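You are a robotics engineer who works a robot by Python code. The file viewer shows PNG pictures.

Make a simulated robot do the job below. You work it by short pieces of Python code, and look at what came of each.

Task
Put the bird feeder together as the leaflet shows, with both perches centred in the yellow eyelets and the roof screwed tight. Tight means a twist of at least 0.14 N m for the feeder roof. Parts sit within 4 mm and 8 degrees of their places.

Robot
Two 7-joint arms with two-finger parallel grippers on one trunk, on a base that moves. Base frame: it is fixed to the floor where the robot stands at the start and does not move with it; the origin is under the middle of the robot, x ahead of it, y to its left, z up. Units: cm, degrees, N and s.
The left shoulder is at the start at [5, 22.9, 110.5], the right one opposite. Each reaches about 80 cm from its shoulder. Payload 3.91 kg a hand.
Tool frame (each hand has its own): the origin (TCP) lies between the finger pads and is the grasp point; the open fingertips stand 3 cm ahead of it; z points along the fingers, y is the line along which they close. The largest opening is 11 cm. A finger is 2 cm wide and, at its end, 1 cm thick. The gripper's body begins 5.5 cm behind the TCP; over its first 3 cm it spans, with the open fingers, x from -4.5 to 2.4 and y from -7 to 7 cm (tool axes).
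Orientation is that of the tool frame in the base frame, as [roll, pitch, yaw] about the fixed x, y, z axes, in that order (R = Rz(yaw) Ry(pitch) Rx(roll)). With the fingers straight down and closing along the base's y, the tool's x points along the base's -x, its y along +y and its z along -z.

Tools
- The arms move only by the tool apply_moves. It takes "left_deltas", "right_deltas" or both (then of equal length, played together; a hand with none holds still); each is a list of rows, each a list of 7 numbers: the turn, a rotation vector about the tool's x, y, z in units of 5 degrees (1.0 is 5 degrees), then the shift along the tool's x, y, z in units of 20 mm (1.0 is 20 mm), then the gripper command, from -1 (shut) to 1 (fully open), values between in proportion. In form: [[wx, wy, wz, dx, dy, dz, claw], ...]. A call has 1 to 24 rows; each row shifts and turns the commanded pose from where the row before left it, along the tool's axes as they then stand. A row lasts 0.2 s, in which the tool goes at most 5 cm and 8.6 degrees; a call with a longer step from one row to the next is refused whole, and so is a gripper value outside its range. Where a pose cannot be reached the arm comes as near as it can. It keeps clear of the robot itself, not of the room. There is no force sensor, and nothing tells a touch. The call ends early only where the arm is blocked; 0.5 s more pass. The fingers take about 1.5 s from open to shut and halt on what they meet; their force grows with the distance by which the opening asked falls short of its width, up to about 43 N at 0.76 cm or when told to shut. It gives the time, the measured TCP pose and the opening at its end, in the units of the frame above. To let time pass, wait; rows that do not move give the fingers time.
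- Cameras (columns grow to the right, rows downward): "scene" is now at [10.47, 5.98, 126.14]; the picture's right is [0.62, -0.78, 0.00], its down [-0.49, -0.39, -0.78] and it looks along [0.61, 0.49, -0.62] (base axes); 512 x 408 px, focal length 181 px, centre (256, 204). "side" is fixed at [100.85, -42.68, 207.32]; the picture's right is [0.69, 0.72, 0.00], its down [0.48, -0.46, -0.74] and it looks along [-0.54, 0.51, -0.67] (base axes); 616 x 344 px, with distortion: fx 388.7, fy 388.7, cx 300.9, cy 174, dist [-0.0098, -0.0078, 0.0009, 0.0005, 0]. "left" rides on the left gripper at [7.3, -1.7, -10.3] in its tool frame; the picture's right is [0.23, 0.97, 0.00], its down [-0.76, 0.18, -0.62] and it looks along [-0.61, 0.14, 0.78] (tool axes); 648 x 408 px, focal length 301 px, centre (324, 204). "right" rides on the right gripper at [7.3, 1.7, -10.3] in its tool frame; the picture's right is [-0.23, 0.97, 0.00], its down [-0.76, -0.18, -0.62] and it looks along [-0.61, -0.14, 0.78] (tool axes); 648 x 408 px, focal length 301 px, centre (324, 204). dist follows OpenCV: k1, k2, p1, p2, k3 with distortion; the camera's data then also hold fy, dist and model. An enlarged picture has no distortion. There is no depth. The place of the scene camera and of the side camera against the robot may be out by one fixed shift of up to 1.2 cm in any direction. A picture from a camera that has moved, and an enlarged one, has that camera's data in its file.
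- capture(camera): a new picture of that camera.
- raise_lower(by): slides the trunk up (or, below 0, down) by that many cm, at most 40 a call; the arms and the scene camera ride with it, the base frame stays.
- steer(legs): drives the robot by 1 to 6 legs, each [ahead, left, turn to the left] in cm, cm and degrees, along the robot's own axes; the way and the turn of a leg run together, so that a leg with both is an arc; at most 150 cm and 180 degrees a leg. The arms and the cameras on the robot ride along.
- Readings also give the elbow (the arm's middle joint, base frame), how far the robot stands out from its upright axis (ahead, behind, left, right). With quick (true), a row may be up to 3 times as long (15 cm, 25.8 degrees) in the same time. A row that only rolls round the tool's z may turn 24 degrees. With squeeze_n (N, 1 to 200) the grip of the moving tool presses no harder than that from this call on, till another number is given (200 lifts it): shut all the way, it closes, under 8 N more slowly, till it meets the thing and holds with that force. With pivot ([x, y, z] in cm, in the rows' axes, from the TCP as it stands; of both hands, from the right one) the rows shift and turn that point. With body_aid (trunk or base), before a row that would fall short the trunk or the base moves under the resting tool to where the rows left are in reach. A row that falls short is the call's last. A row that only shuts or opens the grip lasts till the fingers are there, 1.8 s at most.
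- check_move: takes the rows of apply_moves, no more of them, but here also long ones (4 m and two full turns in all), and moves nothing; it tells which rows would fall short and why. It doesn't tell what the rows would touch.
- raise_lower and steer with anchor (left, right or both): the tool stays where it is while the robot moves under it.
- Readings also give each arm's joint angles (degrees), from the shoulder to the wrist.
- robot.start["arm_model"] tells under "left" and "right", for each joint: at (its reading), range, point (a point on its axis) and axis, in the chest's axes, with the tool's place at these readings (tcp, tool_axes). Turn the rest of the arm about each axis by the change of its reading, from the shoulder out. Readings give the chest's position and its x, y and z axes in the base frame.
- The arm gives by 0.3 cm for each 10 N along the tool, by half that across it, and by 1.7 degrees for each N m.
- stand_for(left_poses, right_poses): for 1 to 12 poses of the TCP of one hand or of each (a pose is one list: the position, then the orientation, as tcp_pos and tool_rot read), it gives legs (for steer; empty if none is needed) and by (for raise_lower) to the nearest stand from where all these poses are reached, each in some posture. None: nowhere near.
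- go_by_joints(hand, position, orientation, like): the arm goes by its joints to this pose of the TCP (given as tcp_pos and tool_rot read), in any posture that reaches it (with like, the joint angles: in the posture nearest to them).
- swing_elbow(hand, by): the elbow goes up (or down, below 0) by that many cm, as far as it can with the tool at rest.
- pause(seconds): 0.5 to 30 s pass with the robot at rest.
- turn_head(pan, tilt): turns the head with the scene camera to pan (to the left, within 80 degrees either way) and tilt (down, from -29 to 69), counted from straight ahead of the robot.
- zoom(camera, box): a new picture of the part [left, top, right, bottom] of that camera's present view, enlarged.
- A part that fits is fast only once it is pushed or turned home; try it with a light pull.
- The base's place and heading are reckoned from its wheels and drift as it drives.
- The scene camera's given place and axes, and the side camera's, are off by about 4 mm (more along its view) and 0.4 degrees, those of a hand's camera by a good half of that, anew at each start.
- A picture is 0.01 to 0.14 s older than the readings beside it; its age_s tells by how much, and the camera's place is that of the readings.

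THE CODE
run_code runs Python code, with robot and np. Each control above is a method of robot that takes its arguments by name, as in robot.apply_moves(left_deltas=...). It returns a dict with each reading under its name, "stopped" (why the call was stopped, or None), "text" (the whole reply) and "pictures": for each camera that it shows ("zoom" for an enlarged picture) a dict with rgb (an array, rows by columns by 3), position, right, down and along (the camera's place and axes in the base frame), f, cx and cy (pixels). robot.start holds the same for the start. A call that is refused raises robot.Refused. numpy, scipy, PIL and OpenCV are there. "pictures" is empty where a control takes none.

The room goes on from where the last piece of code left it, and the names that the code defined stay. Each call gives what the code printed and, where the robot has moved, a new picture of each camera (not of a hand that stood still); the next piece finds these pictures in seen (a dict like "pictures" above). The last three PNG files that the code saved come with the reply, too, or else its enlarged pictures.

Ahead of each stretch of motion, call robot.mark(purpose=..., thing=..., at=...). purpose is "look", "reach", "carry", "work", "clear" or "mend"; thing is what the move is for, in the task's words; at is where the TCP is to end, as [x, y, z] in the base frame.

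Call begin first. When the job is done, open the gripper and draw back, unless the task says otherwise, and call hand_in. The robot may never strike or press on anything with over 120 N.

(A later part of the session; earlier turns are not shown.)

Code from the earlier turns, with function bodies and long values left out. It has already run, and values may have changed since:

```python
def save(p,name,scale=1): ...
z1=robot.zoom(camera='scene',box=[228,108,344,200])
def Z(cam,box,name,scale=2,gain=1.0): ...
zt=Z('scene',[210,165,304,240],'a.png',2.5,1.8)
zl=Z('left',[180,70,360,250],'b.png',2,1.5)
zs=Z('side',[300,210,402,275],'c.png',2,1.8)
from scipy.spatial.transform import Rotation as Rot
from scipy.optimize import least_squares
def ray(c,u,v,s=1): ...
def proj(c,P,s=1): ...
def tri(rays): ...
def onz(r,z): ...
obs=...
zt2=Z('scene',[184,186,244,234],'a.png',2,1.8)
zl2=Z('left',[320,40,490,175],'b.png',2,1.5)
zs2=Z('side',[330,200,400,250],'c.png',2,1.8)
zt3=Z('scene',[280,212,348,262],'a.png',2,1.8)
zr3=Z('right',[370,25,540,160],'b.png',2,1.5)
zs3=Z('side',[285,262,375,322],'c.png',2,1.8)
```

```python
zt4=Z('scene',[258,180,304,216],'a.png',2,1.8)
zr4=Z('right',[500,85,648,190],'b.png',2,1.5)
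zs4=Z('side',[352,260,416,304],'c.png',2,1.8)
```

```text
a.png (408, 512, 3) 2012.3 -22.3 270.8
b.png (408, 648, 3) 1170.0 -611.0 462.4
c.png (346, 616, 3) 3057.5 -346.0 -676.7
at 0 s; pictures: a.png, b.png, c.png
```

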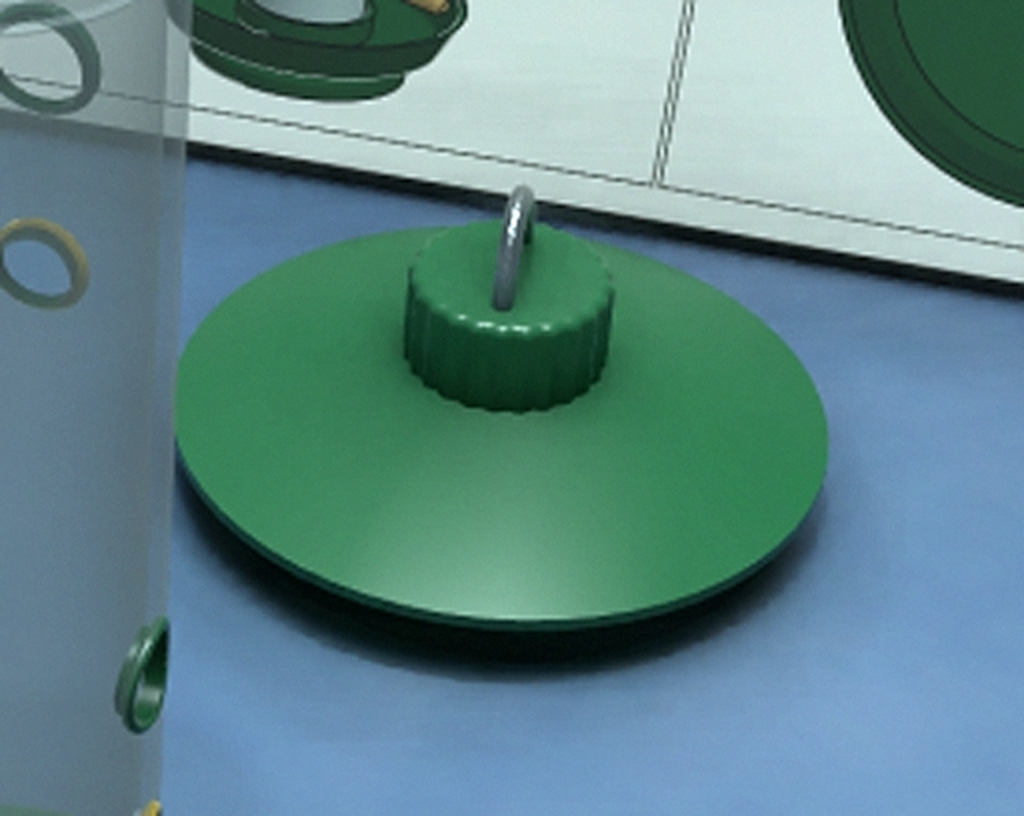

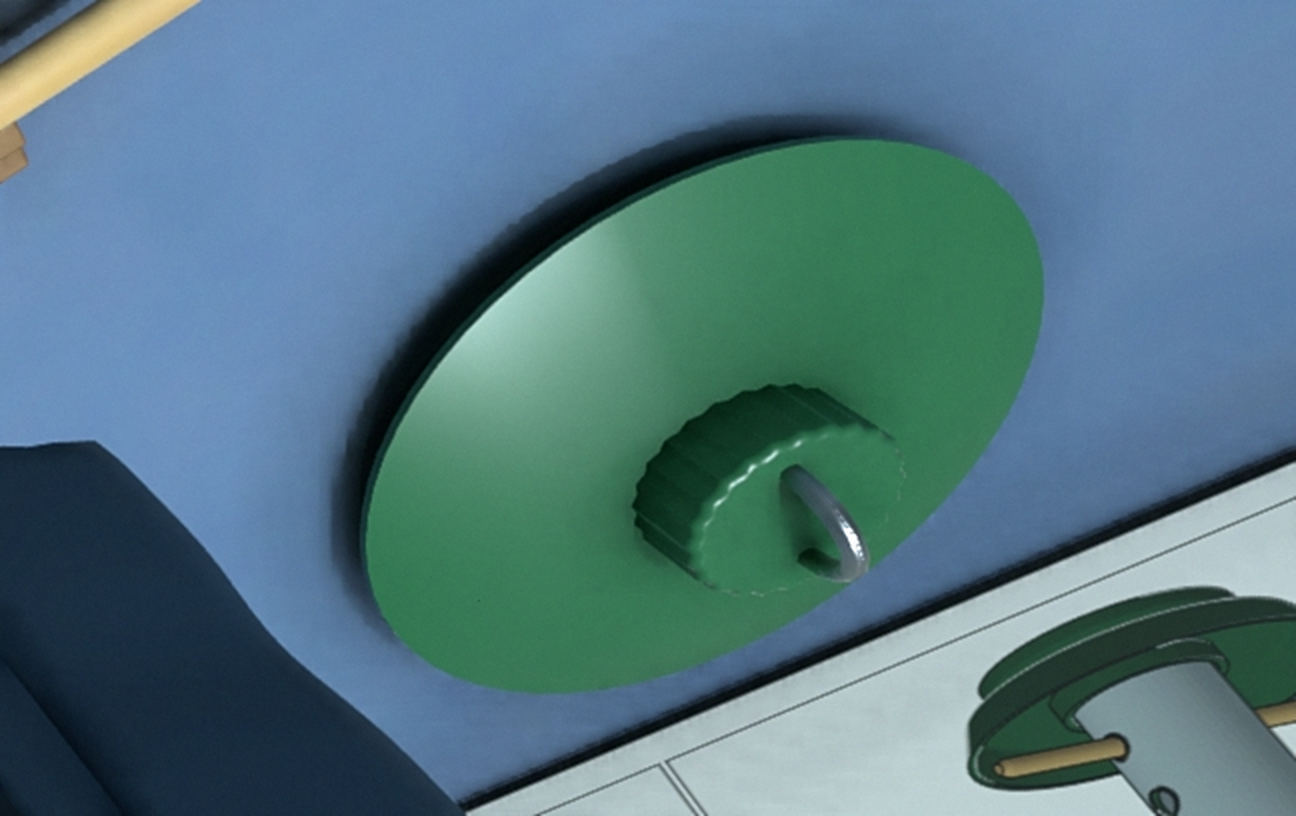

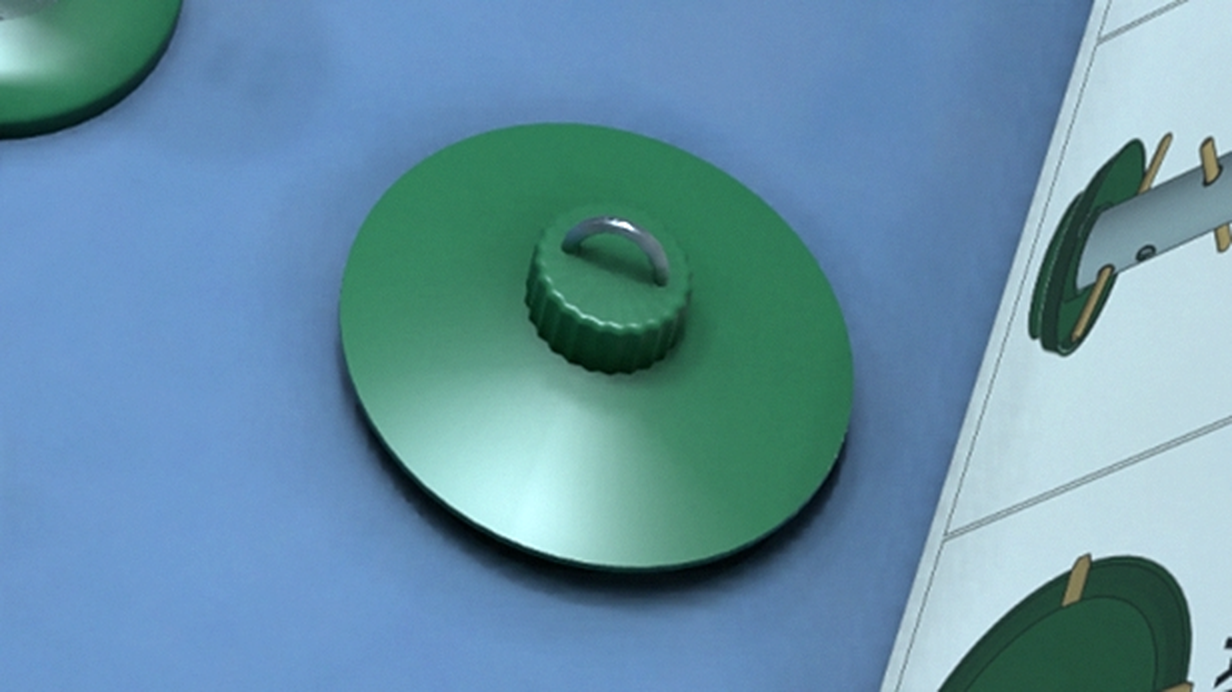

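```python
cams0={'scene':zt,'left':zl,'side':zs,'right':zr3}
def camname(c):
    p=np.array(c['position'])
    return min(cams0,key=lambda k:np.linalg.norm(p-np.array(cams0[k]['position'])))
PT={}
for k,o in obs.items():
    if k!='top': PT[k]=[(zt,*o[0],2.5),(zl,*o[1],2),(zs,*o[2],2)]
PT['pn+']=[(zt3,100,415,2),(zr3,906,113,2),(zs3,558,120,2)]
PT['pn-']=[(zt3,912,542,2),(zr3,238,589,2),(zs3,405,548,2)]
PT['pf+']=[(zt3,118,238,2),(zr3,992,318,2),(zs3,711,167,2)]
PT['pf-']=[(zt3,877,348,2),(zr3,348,738,2),(zs3,570,602,2)]
PT['tc']=[(zr3,35,190,2),(zs3,127,458,2)]
PT['rest+']=[(zt3,277,585,2),(zr3,643,152,2)]
PT['rest-']=[(zt3,681,652,2),(zr3,326,389,2),(zs3,388,453,2)]
PT['paper']=[(zt2,342,176,2),(zl2,984,732,2),(zs2,938,274,2)]
PT['loopn']=[(zt4,503,305,2),(zr4,791,472,2),(zs4,569,249,2)]
PT['loopf']=[(zr4,808,557,2),(zs4,661,280,2)]
CI={}
CI['trayrim']=[(zt2,[(130,495),(550,219),(843,405),(410,684),(225,640),(700,617),(300,282),(760,264)],2),(zl2,[(280,470),(690,77),(986,360),(580,756),(380,690),(900,595),(400,197),(900,157)],2),(zs2,[(530,163),(809,375),(590,547),(700,210),(740,503)],2)]
CI['collar_in']=[(zt2,[(358,480),(525,366),(635,440),(470,545)],2),(zl2,[(487,460),(645,312),(755,415),(600,569)],2),(zs2,[(550,288),(651,370),(565,436)],2)]
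CI['collar_bot']=[(zt2,[(525,405),(420,427),(600,425)],2),(zl2,[(590,547),(742,410),(690,505)],2),(zs2,[(550,313),(620,337)],2)]
CI['trayfloor']=[(zt2,[(540,303),(400,329),(203,520),(797,440)],2),(zl2,[(580,678),(899,360),(333,440),(660,128),(780,603)],2),(zs2,[(530,228),(660,259),(765,400)],2)]
CI['roofrim']=[(zt4,[(176,400),(829,440),(520,622),(300,567),(700,581),(300,252),(700,280)],2),(zr4,[(366,540),(860,139),(1044,290),(550,693),(600,218),(700,662),(980,464)],2),(zs4,[(340,310),(560,123),(853,375),(630,567),(450,506),(760,208)],2)]
CI['knobtop']=[(zt4,[(408,280),(614,285),(510,334),(510,220)],2),(zr4,[(693,545),(750,594),(905,470),(850,425),(760,459)],2),(zs4,[(531,262),(691,275),(612,330),(610,205)],2)]
CI['tubetop']=[(zt,[(637,45),(501,113),(773,113),(637,180)],2.5),(zl,[(490,563),(362,660),(661,680)],2),(zs2,[(375,226),(270,305),(487,310),(380,390)],2)]
CI['baserim']=[(zt,[(433,838),(839,838),(637,692),(637,990)],2.5),(zl,[(488,205),(830,230),(645,54),(680,381)],2),(zs,[(398,492),(677,505),(545,616)],2)]
CI['tubebot']=[(zt,[(637,885),(637,733),(526,810),(746,810)],2.5),(zl,[(650,151),(749,240),(573,225)],2)]
names=list(cams0); pk=list(PT); ck=list(CI)
def corr(c,x):
    d=dict(c); Rm=Rot.from_rotvec(np.radians(x[3:6])).as_matrix()
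    d['position']=np.array(c['position'])+x[:3]
    for a in('right','down','along'): d[a]=Rm@np.array(c[a])
    return d
sig={'scene':[.7,.7,.7,.3,.3,.3],'side':[.7,.7,.7,.3,.3,.3],'left':[.17,.17,.17,.17,.17,.17],'right':[.17,.17,.17,.17,.17,.17]}
x0=[0]*24
for k in pk: x0+=list(tri([ray(*o) for o in PT[k]])[0])
for k in ck:
    P=tri([ray(c,*np.mean(pts[:4],0),s) for c,pts,s in CI[k]])[0]; x0+=list(P)+[4]
x0=np.array(x0,float)
def res(x):
    r=[];cx={n:x[6*i:6*i+6] for i,n in enumerate(names)}
    for n in names: r+=list(cx[n]/np.array(sig[n]))
    j=24
    for k in pk:
        P=x[j:j+3];j+=3
        for c,u,v,s in PT[k]:
            cc=corr(c,cx[camname(c)]); D=np.linalg.norm(P-cc['position'])
            r+=list((proj(cc,P,s)[0]-[u,v])/s/c['f']*D/0.05)
    for k in ck:
        P=x[j:j+4];j+=4
        for c,pts,s in CI[k]:
            cc=corr(c,cx[camname(c)])
            for u,v in pts:
                Q=onz(ray(cc,u,v,s),P[2]); r.append((np.linalg.norm(Q[:2]-P[:2])-P[3])/0.06)
    return np.array(r)
sol=least_squares(res,x0,loss='soft_l1'); x=sol.x
print('rms',np.sqrt(np.mean(res(x)**2)))
CX={n:x[6*i:6*i+6] for i,n in enumerate(names)}
for n in names: print(n,CX[n])
j=24;G={}
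for k in pk: G[k]=x[j:j+3];j+=3;print(k,G[k])
for k in ck: G[k]=x[j:j+4];j+=4;print(k,G[k])
for a,b in[('YUn','YUf'),('GUn','GUf'),('YLr','YLl'),('GLr','GLl'),('pn-','pn+'),('pf-','pf+'),('loopn','loopf')]:
    d=G[b]-G[a];print(a,b,(G[a]+G[b])/2,np.linalg.norm(d),np.degrees(np.arctan2(d[1],d[0])))
```

```text
rms 0.757394849536605
scene [ 0.98  0.32  0.11 -0.12  0.43  0.02]
left [ 0.09 -0.15 -0.08 -0.02  0.04 -0.06]
side [ 0.01  0.06  1.15 -0.03 -0.12  0.07]
right [-0.16  0.11  0.03  0.16 -0.01  0.08]
YUn [43.35 32.74 93.61]
YUf [48.54 34.34 93.59]
GUn [43.38 32.74 97.  ]
GUf [48.5 34.3 97. ]
YLl [45.11 36.09 85.63]
YLr [46.73 30.98 85.56]
GLl [45.13 36.03 89.03]
GLr [46.72 31.01 88.97]
pn+ [46.61 22.13 82.43]
pn- [53.81  7.82 82.39]
pf+ [51.26 24.45 82.42]
pf- [58.45 10.14 82.4 ]
tc [44.65  4.68 79.81]
rest+ [46.85 17.76 80.02]
rest- [50.34 10.6  80.16]
paper [46.2  62.56 80.12]
loopn [62.81 34.88 84.57]
loopf [64.82 35.71 84.59]
trayrim [40.8  50.17 82.02  7.62]
collar_in [40.78 50.16 81.43  2.95]
collar_bot [40.81 50.36 80.32  2.79]
trayfloor [40.86 50.24 80.39  6.38]
roofrim [63.79 35.29 81.46  6.  ]
knobtop [63.78 35.29 84.5   1.78]
tubetop [ 45.95  33.56 101.55   2.77]
baserim [45.96 33.56 80.73  5.2 ]
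tubebot [45.97 33.65 81.52  2.71]
YUn YUf [45.95 33.54 93.6 ] 5.436701346582759 17.185185650720264
GUn GUf [45.94 33.52 97.  ] 5.356746282594979 16.895776462352895
YLr YLl [45.92 33.53 85.59] 5.363834700869131 107.62399952230005
GLr GLl [45.92 33.52 89.  ] 5.272901309806535 107.50771635336105
pn- pn+ [50.21 14.97 82.41] 16.01595622326174 116.71350017259726
pf- pf+ [54.86 17.3  82.41] 16.012417683585397 116.65508545942214
loopn loopf [63.82 35.3  84.58] 2.184379384465724 22.532698395517563
at 0 s; pictures: none, as the robot has not moved
```

```python
zg1=Z('side',[280,110,390,205],'a.png',2,2.2)
zg2=Z('scene',[140,40,260,175],'b.png',2,2.5)
zg3=Z('side',[100,80,400,344],'c.png',2,2.0)
```

```text
a.png (346, 616, 3) 1415.9 183.5 233.5
b.png (408, 512, 3) 546.4 425.2 495.6
c.png (346, 616, 3) 507.3 375.1 123.4
at 0 s; pictures: a.png, b.png, c.png
```

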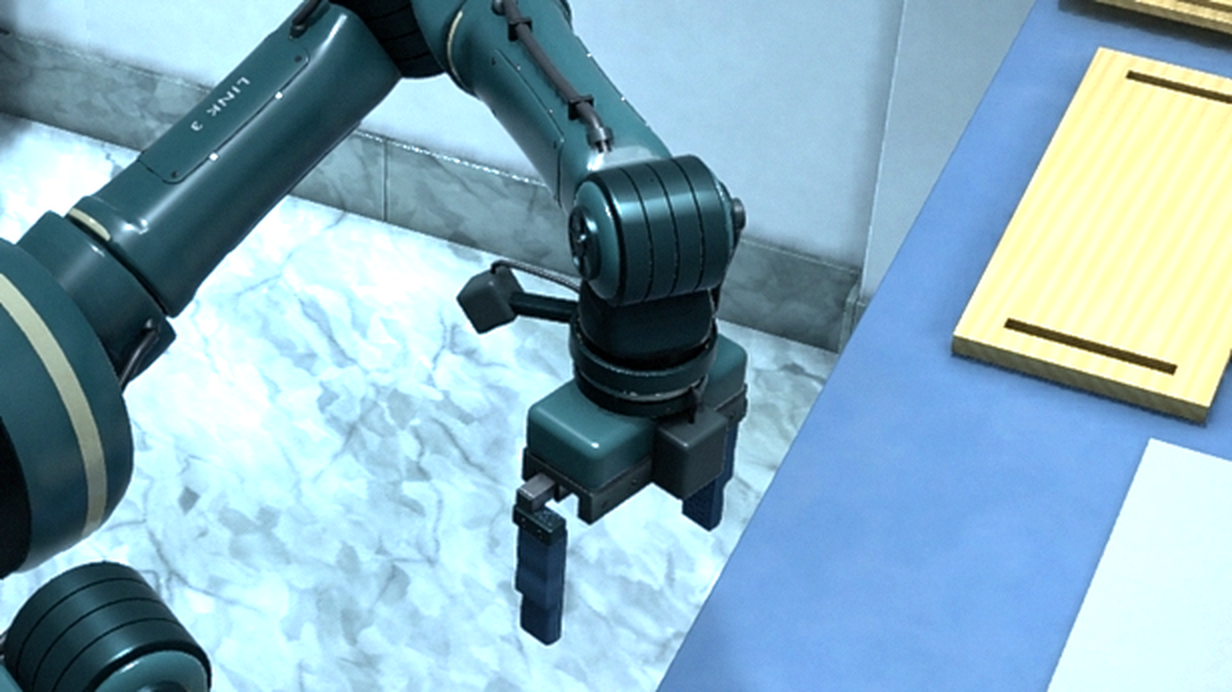

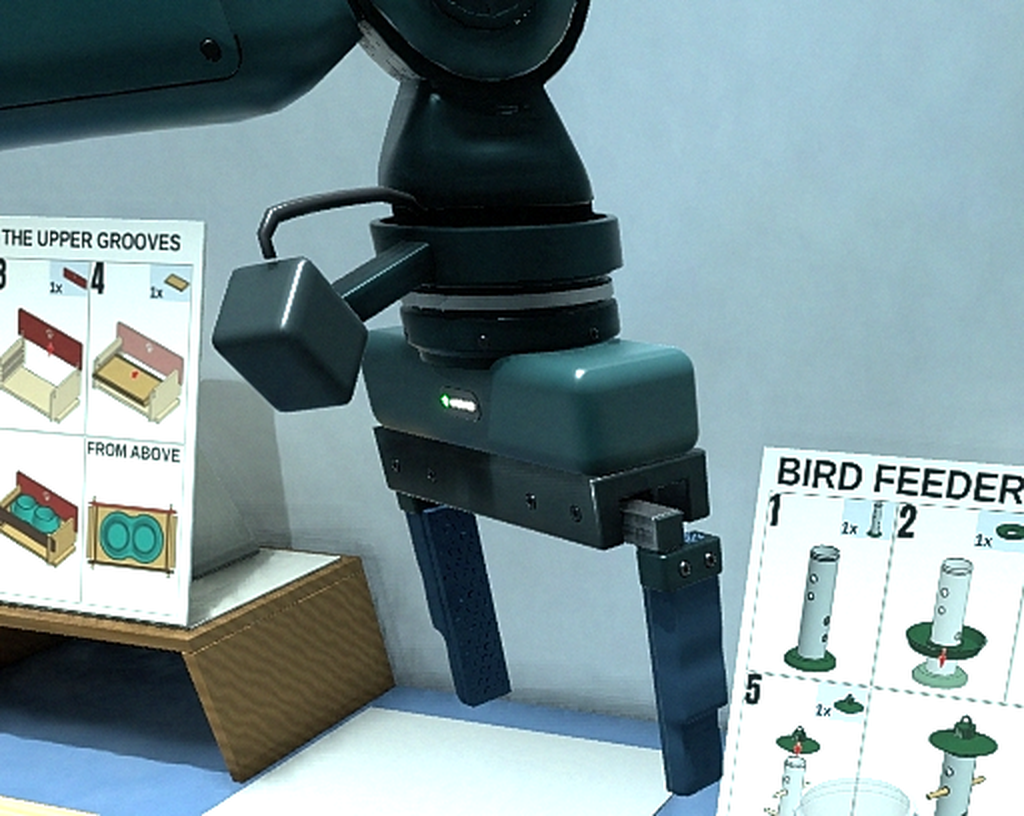

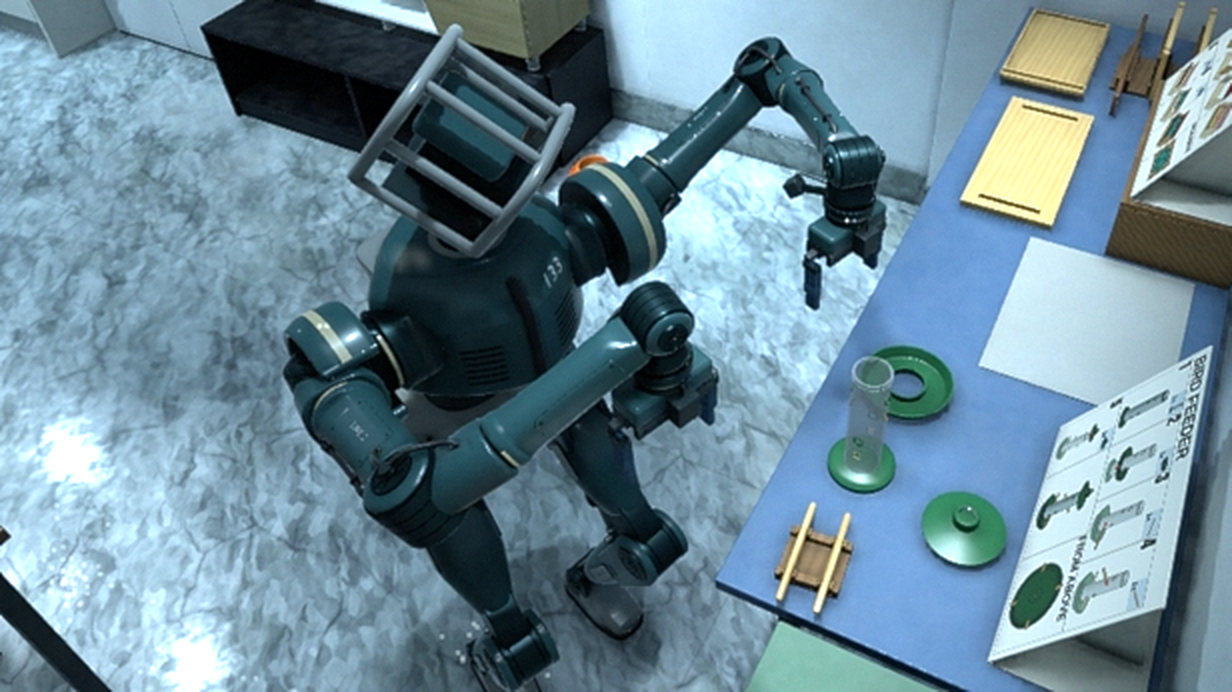

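```python
zf1=Z('left',[20,90,260,250],'a.png',2,3.0)
zf2=Z('left',[380,150,600,300],'b.png',2,3.0)
zf3=Z('scene',[350,30,512,230],'c.png',2,2.5)
print(zl['position'],zl['right'],zl['down'],zl['along'])
```

```text
a.png (408, 648, 3) 767.8 793.2 290.7
b.png (408, 648, 3) 819.0 -127.5 146.9
c.png (408, 512, 3) 368.8 -10.2 355.0
[ 27.7   36.79 120.73] [-0.23  0.97 -0.  ] [0.76 0.18 0.62] [ 0.61  0.14 -0.78]
at 0 s; pictures: a.png, b.png, c.png
```

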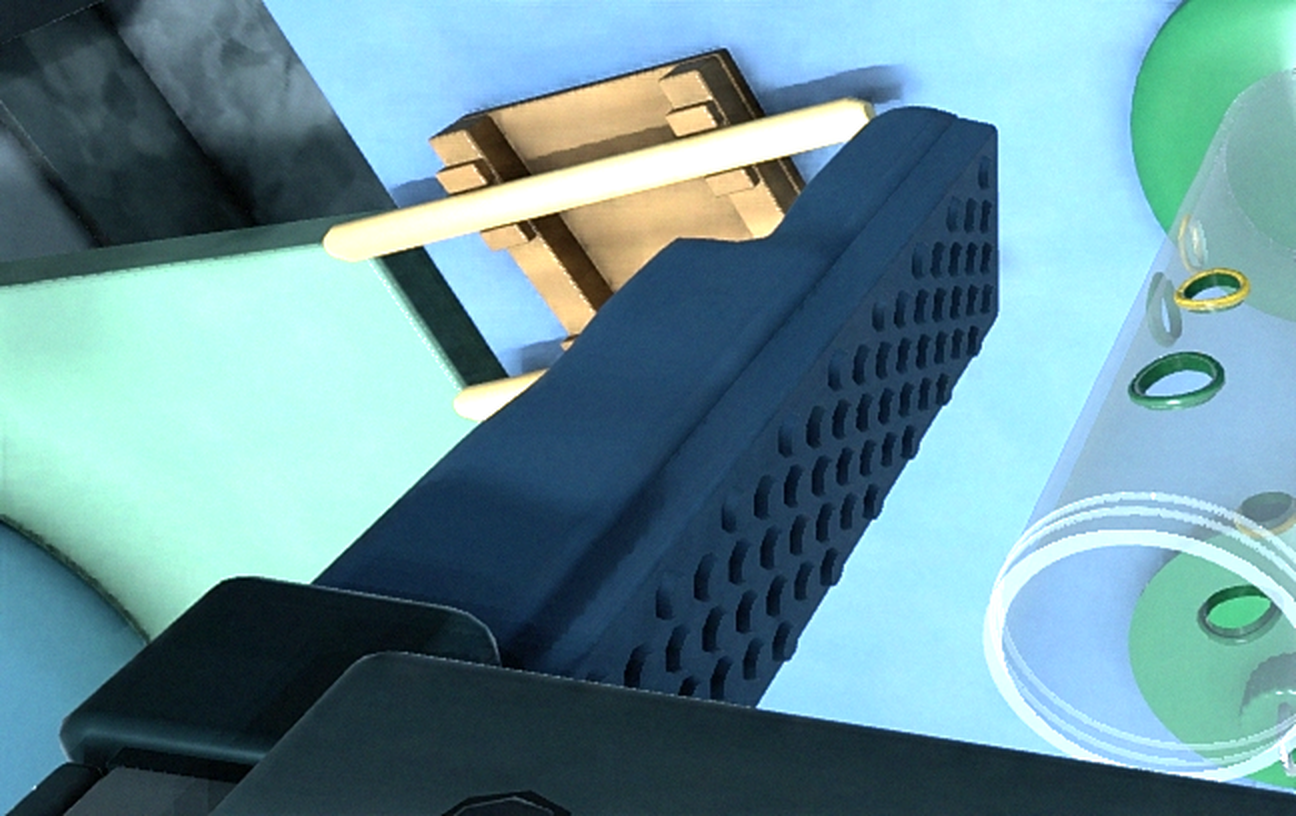

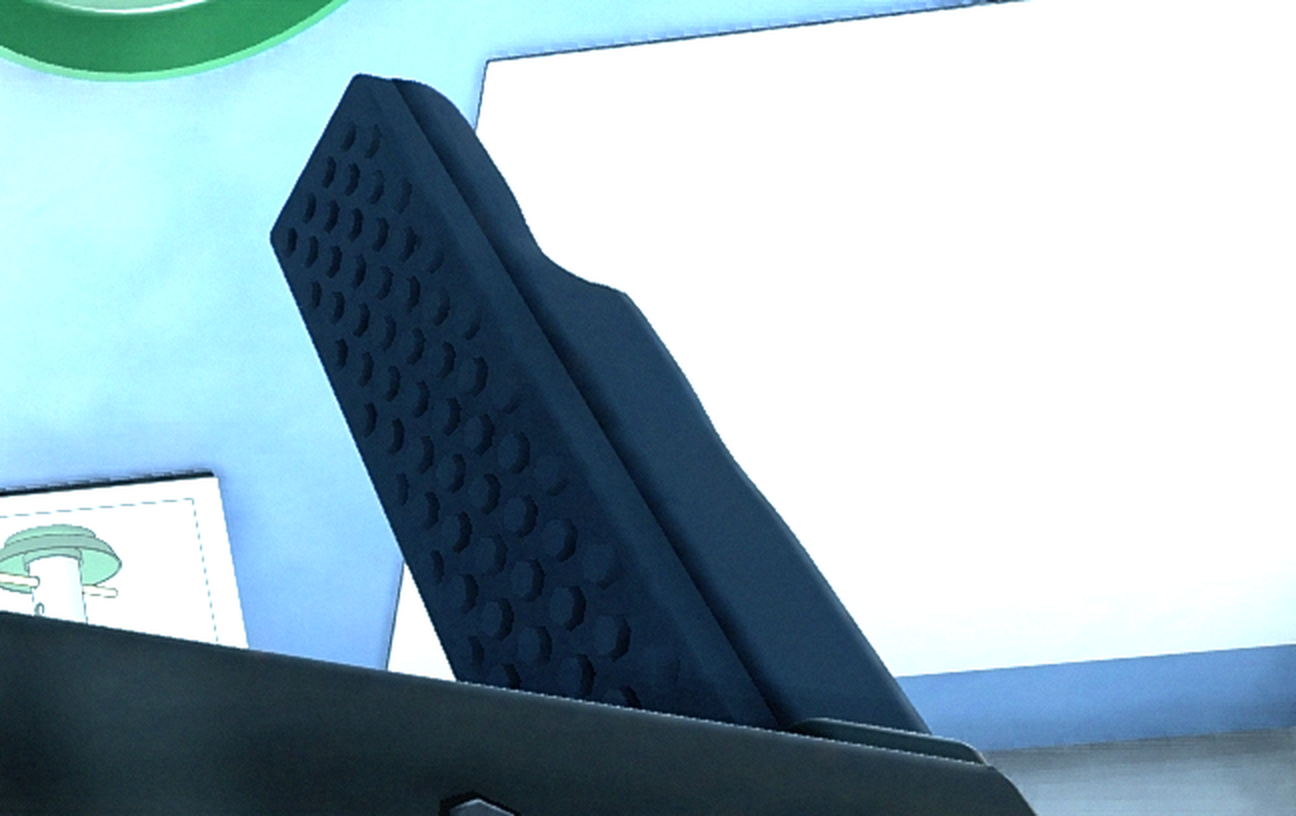

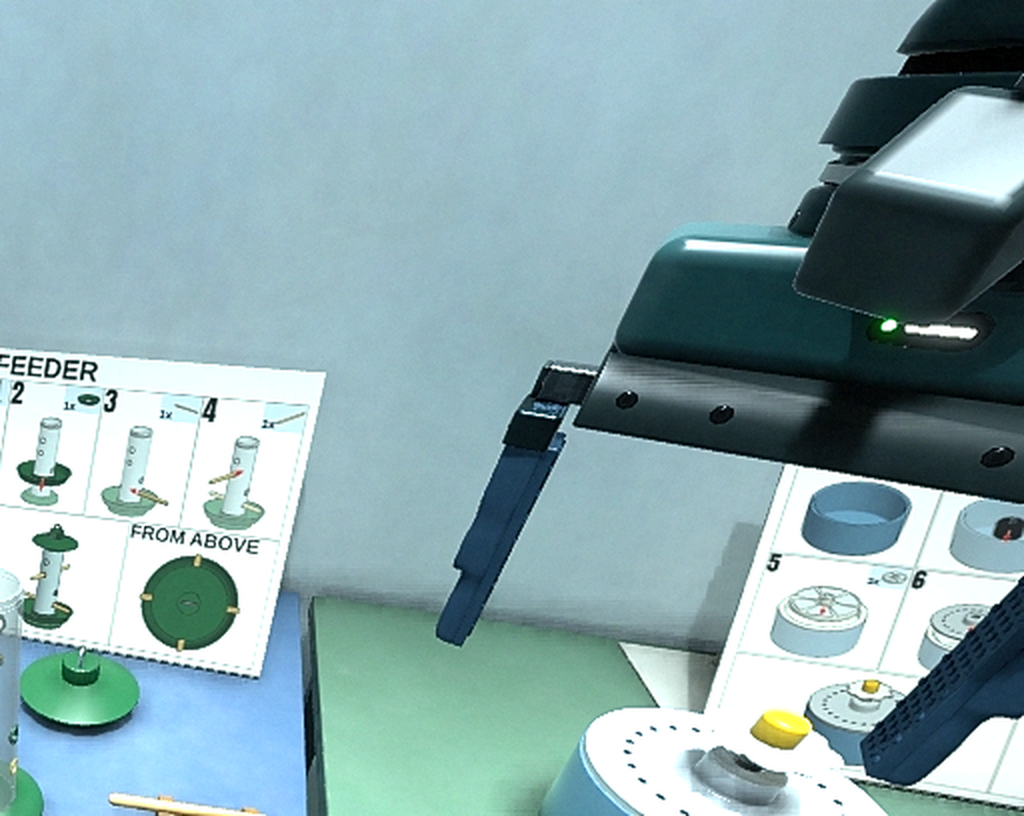

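```python
def Rof(rpy): return Rot.from_euler('xyz',rpy,degrees=True).as_matrix()
def rpyof(R): return Rot.from_matrix(R).as_euler('xyz',degrees=True)
def Rz(a): return Rot.from_euler('z',a,degrees=True).as_matrix()
def ez(a): return np.array([np.cos(np.radians(a)),np.sin(np.radians(a)),0.])
UP=np.array([0,0,1.])
def tool(az,tilt,roll=0):
    # fingers point down, leaned by tilt toward azimuth az; camera (+x) on the az/up side; roll about the az axis
    t=np.radians(tilt);a=ez(az)
    z=a*np.sin(t)-UP*np.cos(t);x=a*np.cos(t)+UP*np.sin(t)
    R=np.stack([x,np.cross(z,x),z],1)
    return Rot.from_rotvec(a*np.radians(roll)).as_matrix()@R
AM=robot.start['arm_model']
def fk(h,q):
    m=AM[h];R=np.eye(3);t=np.zeros(3);pts=[]
    for i in range(7):
        a=np.array(m['axis'][i]);a=a/np.linalg.norm(a);p=np.array(m['point'][i])
        pts.append(R@p+t)
        Ri=Rot.from_rotvec(a*np.radians(q[i]-m['at'][i])).as_matrix()
        t=t+R@(p-Ri@p);R=R@Ri
    return R@np.array(m['tcp'])+t,R@np.array(m['tool_axes']).T,np.array(pts)
def ik(h,P,R,q0,w=0.003):
    rg=np.array(AM[h]['range']);mid=rg.mean(1);half=(rg[:,1]-rg[:,0])/2
    def f(q):
        p,r,_=fk(h,q)
        return np.r_[p-P,Rot.from_matrix(r@R.T).as_rotvec()*30,w*(q-q0),0.3*((q-mid)/half)**5]
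    s=least_squares(f,np.clip(q0,rg[:,0]+.1,rg[:,1]-.1),bounds=(rg[:,0],rg[:,1]))
    return s.x,np.linalg.norm(f(s.x)[:6])
# finger corners seen by left camera, tool frame
Rl=Rof(robot.start['left_tool_rot']);Pl=np.array(robot.start['left_tcp_pos'])
for c,u,v,y in[(zf1,997,126,-5.5),(zf1,998,313,-5.5),(zf2,354,73,5.5),(zf2,269,237,5.5)]:
    o,d=ray(c,u,v,2);o=Rl.T@(o-Pl);d=Rl.T@d
    print('cam',o,'corner',o+d*(y-o[1])/d[1])
sc=robot.start['pictures']['scene'];scc=corr(sc,CX['scene'])
print('leg foot',onz(ray(scc,268,336),0),onz(ray(scc,309,330),0))
print('edge',[onz(ray(scc,u,v),80) for u,v in[(337,279),(200,241),(100,213),(337,176)]])
print('leaflet bottom',onz(ray(corr(z1['pictures']['zoom'],CX['scene']),24,322),80),onz(ray(corr(z1['pictures']['zoom'],CX['scene']),427,389),80))
sdz=corr(zg3,CX['side'])
print('knee/feet',onz(ray(sdz,635,635,2),2),onz(ray(sdz,680,545,2),40),onz(ray(sdz,550,650,2),40))
print(robot.check_move(left_deltas=[[0,0,0,0,0,1,1]]))
```

```text
cam [  7.42  -1.58 -10.41] corner [ 0.97 -5.5   2.9 ]
cam [  7.42  -1.58 -10.41] corner [-0.96 -5.5   2.89]
cam [  7.42  -1.58 -10.41] corner [1.22 5.5  2.37]
cam [  7.42  -1.58 -10.41] corner [-0.62  5.5   2.31]
leg foot [41.74 21.91  0.  ] [59.35  4.51  0.  ]
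edge [array([44.46,  4.95, 80.  ]), array([29.83, 44.3 , 80.  ]), array([14.62, 85.54, 80.  ]), array([98.57, 23.88, 80.  ])]
leaflet bottom [63.25 61.55 80.  ] [78.6  22.15 80.  ]
knee/feet [ 8.26 12.34  2.  ] [17.36 19.4  40.  ] [ 17.31 -10.05  40.  ]
{'stopped': None, 'text': 'every row is in reach', 'every row is in reach': '', 'pictures': {}}
at 0 s; pictures: scene, side
```

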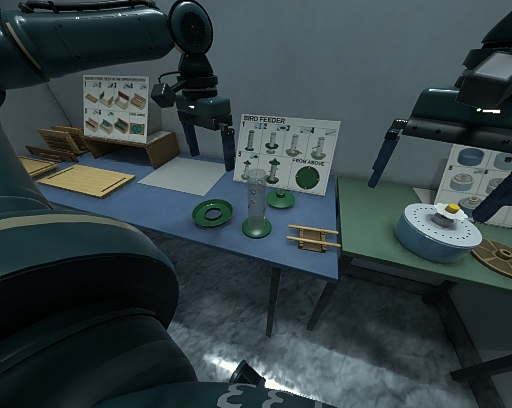

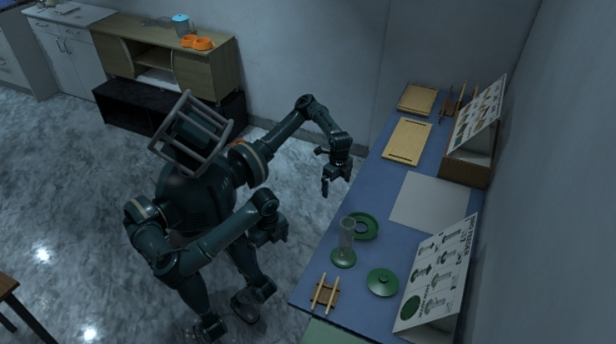

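```python
TUBE=np.array([45.94,33.54,0]);TRAY=np.array([40.8,50.17,0]);ROOF=np.array([63.79,35.29,0])
def at(P,R,pt): return np.array(P,float)-R@np.array(pt,float),R
def row(P0,R0,P1,R1,g):
    w=Rot.from_matrix(R0.T@R1).as_rotvec(degrees=True)/5
    return [*map(float,w),*map(float,R0.T@(P1-P0)/2),float(g)]
def seqs(azT=-50,tiltP=35,tilt2=35,roll=30,yawR=0):
    L=[at(TRAY+UP*90,tool(azT,60),(-1,0,3)),at(TRAY+UP*80.6,tool(azT,60),(-1,0,3)),at(TRAY+UP*103.5,tool(azT,60),(-1,0,3)),
       at(TUBE+UP*103.5,tool(-60,60),(-1,0,3)),at(TUBE+UP*82.1,tool(-60,60),(-1,0,3)),at(TUBE+UP*89.7,tool(-72.6,75),(0,0,1.8))]
    pn=(G['pn+']+G['pn-'])/2-6.5*ez(116.7);pf=(G['pf+']+G['pf-'])/2-6.5*ez(116.7);gp=(0,0,2.1)
    Rr=[at(pn+UP*8,tool(116.7,tiltP),gp),at(pn,tool(116.7,tiltP),gp),at(TUBE+UP*85.6-18.2*ez(107.4),tool(107.4,tiltP),gp),at(TUBE+UP*85.6-6.5*ez(107.4),tool(107.4,tiltP),gp),
        at(pf+UP*8,tool(116.7,tilt2),gp),at(pf,tool(116.7,tilt2),gp),at(np.array([45,10,95.]),tool(67,tilt2,roll/2),gp),
        at(TUBE+UP*93.6-18.2*ez(17.3),tool(17.3,tilt2,roll),gp),at(TUBE+UP*93.6-6.5*ez(17.3),tool(17.3,tilt2,roll),gp),
        at(np.array([48,15,105.]),tool(70,0),gp),at(ROOF+UP*95,tool(112,0),gp),at(ROOF+UP*84,tool(112,0),gp),at(ROOF+UP*106,tool(112,0),gp),at(TUBE+UP*106,tool(112,0),gp)]
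    return L,Rr
def torel(ps,st):
    M=Rz(-st[2]);o=np.array([st[0],st[1],0.]);return [(M@(P-o),M@R) for P,R in ps]
def chk(h,ps,cur=None,g=0):
    s=cur or robot.start
    P,R=np.array(s[h+'_tcp_pos']),Rof(s[h+'_tool_rot']);rows=[]
    for P1,R1 in ps: rows.append(row(P,R,P1,R1,g));P,R=P1,R1
    try: return robot.check_move(**{h+'_deltas':rows})['text']
    except robot.Refused as e: return 'REF '+str(e)
print('roll check (wrist should go right):',-tool(0,0,30)[:,2])
for st in[(10,-1,50),(10,5,40),(11,10,30),(9,14,22)]:
    L,Rr=seqs(tilt2=10,roll=25)
    print('=====',st)
    for h,ps,sy in(('left',L,22.9),('right',Rr,-22.9)):
        ps=torel(ps,st)
        print(h,[round(float(np.linalg.norm(P-19*R[:,2]-[5,sy,110.5])),1) for P,R in ps])
        print(chk(h,ps))
```

```text
roll check (wrist should go right): [-0.   -0.5   0.87]
===== (10, -1, 50)
left [58.1, 60.2, 57.6, 52.3, 54.6, 58.6]
left hand would fall short: row 1, 2, 3, 4, 5, 6 (row 1: joint 1, 5 at its end (1 is at the shoulder); short by 12.4 cm and 29.0 degrees; another posture of the arm reaches the last pose; with body_aid the robot looks for a place from which the rows are in reach)
right [29.8, 31.5, 30.3, 35.4, 35.0, 35.8, 24.3, 30.8, 35.0, 35.5, 57.9, 57.8, 59.9, 50.7]
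every row is in reach
===== (10, 5, 40)
left [49.5, 52.0, 49.0, 44.8, 47.5, 51.3]
left hand would fall short: row 1, 2, 3, 4, 5, 6 (row 1: joint 1, 5 at its end (1 is at the shoulder); short by 6.1 cm and 19.0 degrees; another posture of the arm reaches the last pose; with body_aid the robot looks for a place from which the rows are in reach)
right [31.1, 32.8, 30.9, 34.9, 35.5, 36.3, 24.3, 28.1, 33.2, 34.8, 57.1, 57.1, 59.2, 49.1]
every row is in reach
===== (11, 10, 30)
left [41.6, 44.5, 40.9, 37.4, 40.6, 44.2]
left hand would fall short: row 1, 2, 3, 5, 6 (row 1: joint 1, 5 at its end (1 is at the shoulder); short by 0.7 cm and 2.0 degrees; another posture of the arm reaches the last pose; with body_aid the robot looks for a place from which the rows are in reach)
right [32.4, 34.0, 31.6, 34.7, 36.2, 36.9, 24.7, 26.1, 31.9, 34.5, 56.7, 56.7, 58.8, 48.1]
right hand would fall short: row 8 (row 8: joint 4 at its end (1 is at the shoulder); short by 17.3 cm and 36.0 degrees; another posture of the arm reaches the last pose; with body_aid the robot looks for a place from which the rows are in reach)
===== (9, 14, 22)
left [37.2, 40.5, 36.5, 34.3, 37.8, 41.2]
left hand would fall short: row 2, 3, 5, 6 (row 2: joint 1, 5 at its end (1 is at the shoulder); short by 5.8 cm and 0.0 degrees; another posture of the arm reaches the last pose; with body_aid the robot looks for a place from which the rows are in reach)
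right [36.6, 38.1, 35.1, 36.9, 39.6, 40.3, 27.9, 24.7, 32.2, 36.4, 58.4, 58.4, 60.5, 48.5]
every row is in reach
at 0 s; pictures: scene, side
```

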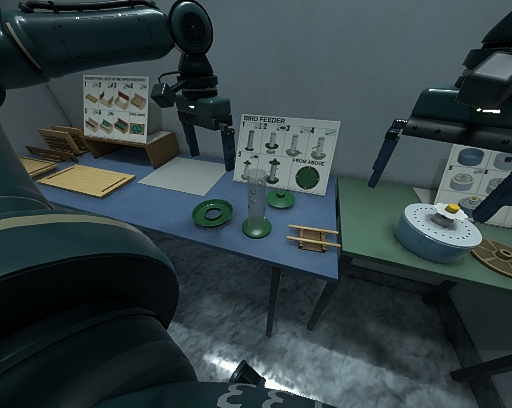

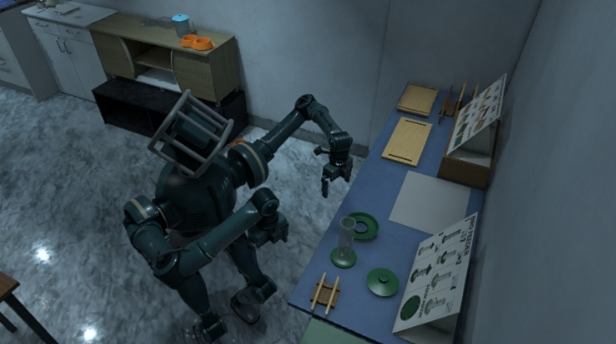

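```python
def ikel(h,P,R,q0,elz):
    def f(q):
        p,r,pts=fk(h,q)
        return np.r_[p-P,Rot.from_matrix(r@R.T).as_rotvec()*30,0.05*(pts[3][2]-elz)]
    s=least_squares(f,q0);p,r,pts=fk(h,s.x)
    return s.x,np.linalg.norm(p-P),pts[3]
st=(10,5,40);L,Rr=seqs(tilt2=10,roll=25)
CH=np.array([0,0,110.5])
for elz in(5,-5,-12):
    for q0 in([10,70,20,70,140,-80,90],[10,70,20,70,-40,80,-90]):
        q=np.array(q0,float);print('elz',elz)
        for P,R in torel(L,st):
            q,e,el=ikel('left',P-CH,R,q,elz);print('  ',np.round(q),round(e,2),el+CH)
q=np.array(AM['right']['at'])
for P,R in torel(Rr,st):
    q,e=ik('right',P-CH,R,q);print(np.round(q),round(e,2),fk('right',q)[2][3]+CH)
```

```text
elz 5
   [ 106.   44. -133.   79.  181.  -55.   75.] 0.0 [ 27.79  43.42 115.5 ]
   [ 104.   23. -167.   71.  224.  -62.   42.] 0.0 [ 33.34  34.61 115.5 ]
   [ 105.   51. -104.   81.  157.  -65.  104.] 0.0 [ 25.3   45.88 115.5 ]
   [102.  38. -98.  93. 151. -52. 116.] 0.0 [ 30.18  40.4  115.5 ]
   [ 103.   19. -145.   86.  209.  -42.   51.] 0.0 [ 34.31  31.92 115.5 ]
   [ 103.   14. -148.   73.  217.  -70.   47.] 0.0 [ 35.01  29.21 115.5 ]
elz 5
   [ 106.   44. -133.   79.    1.   55. -105.] 0.0 [ 27.79  43.42 115.5 ]
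   [ 104.   23. -167.   71.   44.   62. -138.] 0.0 [ 33.34  34.62 115.5 ]
   [ 105.   51. -104.   81.  -23.   65.  -76.] 0.0 [ 25.3   45.89 115.5 ]
   [102.  38. -98.  93. -29.  52. -64.] 0.0 [ 30.18  40.4  115.5 ]
   [ 103.   19. -145.   86.   29.   42. -129.] 0.0 [ 34.31  31.92 115.5 ]
   [ 103.   14. -148.   73.   37.   70. -133.] 0.0 [ 35.01  29.22 115.5 ]
elz -5
   [ 76.  51. -84.  79. 141. -62.  99.] 0.0 [ 25.47  45.73 105.5 ]
   [  79.   45. -107.   71.  160.  -56.   78.] 0.0 [ 27.57  43.66 105.5 ]
   [ 74.  48. -55.  81. 127. -78. 122.] 0.0 [ 26.59  44.68 105.5 ]
   [ 77.  35. -63.  93. 122. -66. 133.] 0.0 [ 31.1  39.  105.5]
   [  80.   34. -107.   86.  152.  -41.   90.] 0.0 [ 31.43  38.45 105.5 ]
   [  81.   29. -104.   73.  170.  -63.   75.] 0.0 [ 32.64  36.18 105.5 ]
elz -5
   [ 76.  51. -84.  79. -39.  62. -81.] 0.0 [ 25.47  45.73 105.5 ]
   [  79.   45. -107.   71.  -20.   55. -102.] 0.0 [ 27.57  43.66 105.5 ]
   [ 74.  48. -55.  81. -53.  78. -58.] 0.0 [ 26.58  44.68 105.5 ]
   [ 77.  35. -63.  93. -58.  66. -47.] 0.0 [ 31.1  39.  105.5]
   [  80.   34. -106.   86.  -28.   41.  -90.] 0.0 [ 31.43  38.45 105.5 ]
   [  81.   29. -104.   73.  -10.   63. -105.] 0.0 [ 32.64  36.19 105.5 ]
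elz -12
   [ 55.  45. -50.  79. 119. -74. 110.] 0.0 [24.63 43.78 98.5 ]
   [ 57.  45. -69.  71. 131. -64.  93.] 0.0 [24.96 43.46 98.5 ]
   [ 59.  33. -23.  81. 105. -95. 130.] 0.0 [28.47 39.34 98.5 ]
   [ 62.  24. -39.  93. 105. -82. 140.] 0.0 [31.26 34.38 98.5 ]
   [ 63.  34. -80.  86. 125. -52. 106.] 0.0 [28.85 38.79 98.5 ]
   [ 64.  29. -75.  73. 144. -69.  90.] 0.0 [30.41 36.14 98.5 ]
elz -12
   [ 55.  45. -50.  79. -61.  74. -70.] 0.0 [24.63 43.78 98.5 ]
   [ 57.  45. -69.  71. -49.  64. -87.] 0.0 [24.96 43.46 98.5 ]
   [ 59.  33. -23.  81. -75.  95. -50.] 0.0 [28.47 39.34 98.5 ]
   [ 62.  24. -39.  93. -75.  82. -40.] 0.0 [31.26 34.38 98.5 ]
   [ 63.  34. -80.  86. -55.  51. -74.] 0.0 [28.85 38.79 98.5 ]
   [ 64.  29. -75.  73. -36.  69. -90.] 0.0 [30.41 36.15 98.5 ]
[ 83.  87. -89. 126. -70.  59. -45.] 0.0 [  8.57 -53.75 110.1 ]
[ 72.  84. -93. 123. -76.  47. -50.] 0.0 [  9.99 -53.51 108.73]
[ 74.  74. -89. 127. -92.  48. -18.] 0.0 [ 15.29 -52.07 107.65]
[  75.   50.  -88.  118. -103.   51.    1.] 0.0 [ 25.72 -45.42 105.16]
[ 89.  67. -87. 116. -85.  83. -28.] 0.0 [ 18.84 -50.71 110.27]
[ 79.  66. -91. 115. -94.  73. -29.] 0.0 [ 19.07 -50.46 107.81]
[ 96.  71. -84. 141. -78.  80.  44.] 0.01 [ 16.69 -51.65 111.89]
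[  89.   13.  -85.  133. -113.   87.  145.] 0.01 [ 35.68 -27.76 110.4 ]
[  90.   27.  -86.  122. -109.   76.  121.] 0.0 [ 33.43 -35.42 110.59]
[118.  47. -91. 118. -64.  98.  42.] 0.0 [ 24.88 -44.39 120.89]
[ 101.   12. -101.   49.  -76.   90.  -36.] 0.01 [ 35.28 -27.47 115.72]
[  90.   12. -102.   49.  -82.   80.  -35.] 0.0 [ 35.72 -27.46 109.83]
[ 111.    6. -105.   36.  -68.  100.  -43.] 0.01 [ 34.12 -24.21 121.23]
[ 122.   12. -104.   80.  -58.   89.   -8.] 0.0 [ 31.24 -27.49 126.49]
at 0 s; pictures: none, as the robot has not moved
```

```python
robot.mark(purpose='reach',thing='feeder tray',at=[39.5,51.5,83.0])
r=robot.steer(legs=[[11.3,1.3,40]]);print(r['text'])
r=robot.turn_head(pan=0,tilt=45);print(r['text']);last=r
```

```text
time_s: 2.3
left_tcp_pos: [13.57, 56.75, 110.36]
left_tool_rot: [179.9, 0.0, -141.5]
left_opening: 10.99
left_joint angles: [-3.7, 116.8, 21.8, 108.8, 121.1, -96.4, 26.7]
left_elbow: [-15.09, 48.86, 125.11]
right_tcp_pos: [42.0, 31.3, 113.34]
right_tool_rot: [180.0, 0.0, -141.5]
right_opening: 10.99
right_joint angles: [106.7, 8.2, -70.5, 81.3, -75.7, 113.4, -101.1]
right_elbow: [52.58, 6.39, 120.06]
trunk travel left (down, up): [-32.5, 17.8]
robot x, y, heading: [9.84, 4.85, 38.4]
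stands out: [46.1, 29.5, 57.4, 32.1]
chest position: [10.0, 4.84, 110.55]
chest axes: [[0.7838, 0.621, 0.0002], [-0.621, 0.7838, 0.0001], [0.0, -0.0002, 1.0]]
head pan, tilt: [38.4, 38.6]
time_s: 3.8
left_tcp_pos: [13.56, 56.78, 110.35]
left_tool_rot: [179.9, 0.0, -141.5]
left_opening: 10.99
left_joint angles: [-3.7, 116.8, 21.8, 108.8, 121.1, -96.4, 26.7]
left_elbow: [-15.09, 48.86, 125.11]
right_tcp_pos: [42.01, 31.35, 113.32]
right_tool_rot: [180.0, 0.0, -141.5]
right_opening: 10.99
right_joint angles: [106.7, 8.2, -70.5, 81.3, -75.8, 113.4, -101.1]
right_elbow: [52.58, 6.39, 120.06]
trunk travel left (down, up): [-32.5, 17.8]
robot x, y, heading: [9.85, 4.86, 38.4]
stands out: [46.1, 29.5, 57.4, 32.1]
chest position: [10.02, 4.87, 110.55]
chest axes: [[0.7836, 0.6213, 0.0], [-0.6213, 0.7836, 0.0], [0.0, 0.0, 1.0]]
head pan, tilt: [0.1, 44.9]
at 4 s; pictures: scene, right, left, side
```

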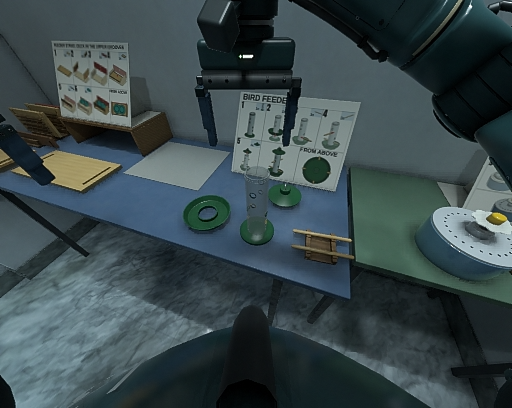

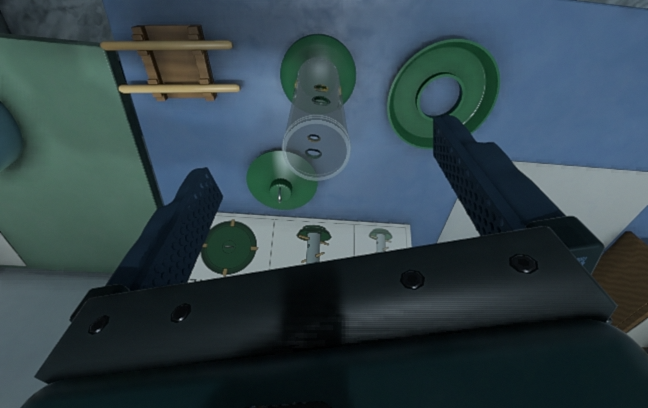

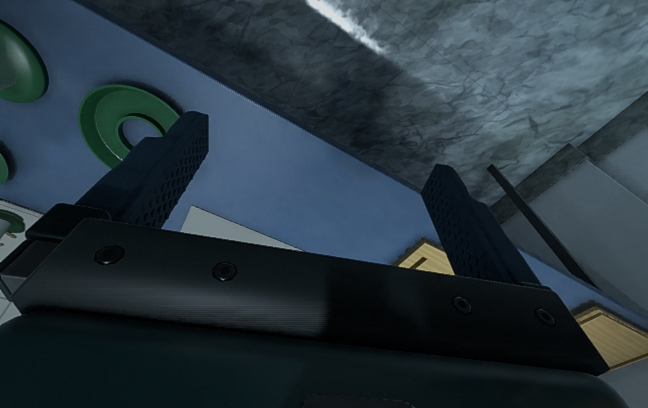

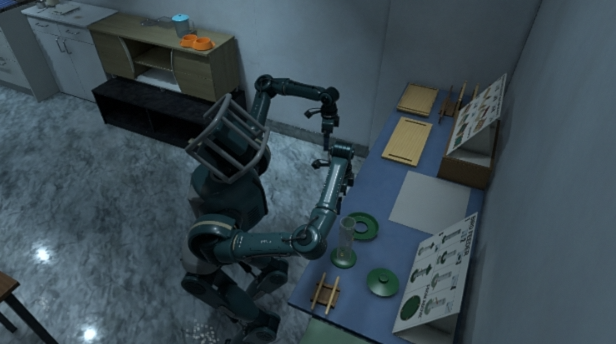

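```python
def ZZ(cam,box,name,scale=2,gain=1.6):
    z=Z(cam,box,name,scale,gain);z=dict(z);z['cam']=cam;z['s']=scale;z['st']=dict((k,v) for k,v in last.items() if k!='pictures');return z
a1=ZZ('right',[230,25,410,215],'a.png',2.5)
a2=ZZ('right',[350,30,540,155],'b.png',2)
a3=ZZ('right',[85,10,275,125],'c.png',2)
```

```text
a.png (408, 648, 3) 646.6 332.6 384.4
b.png (408, 648, 3) 982.8 -70.9 567.9
c.png (408, 648, 3) 1026.9 815.1 669.5
at 4 s; pictures: a.png, b.png, c.png
```

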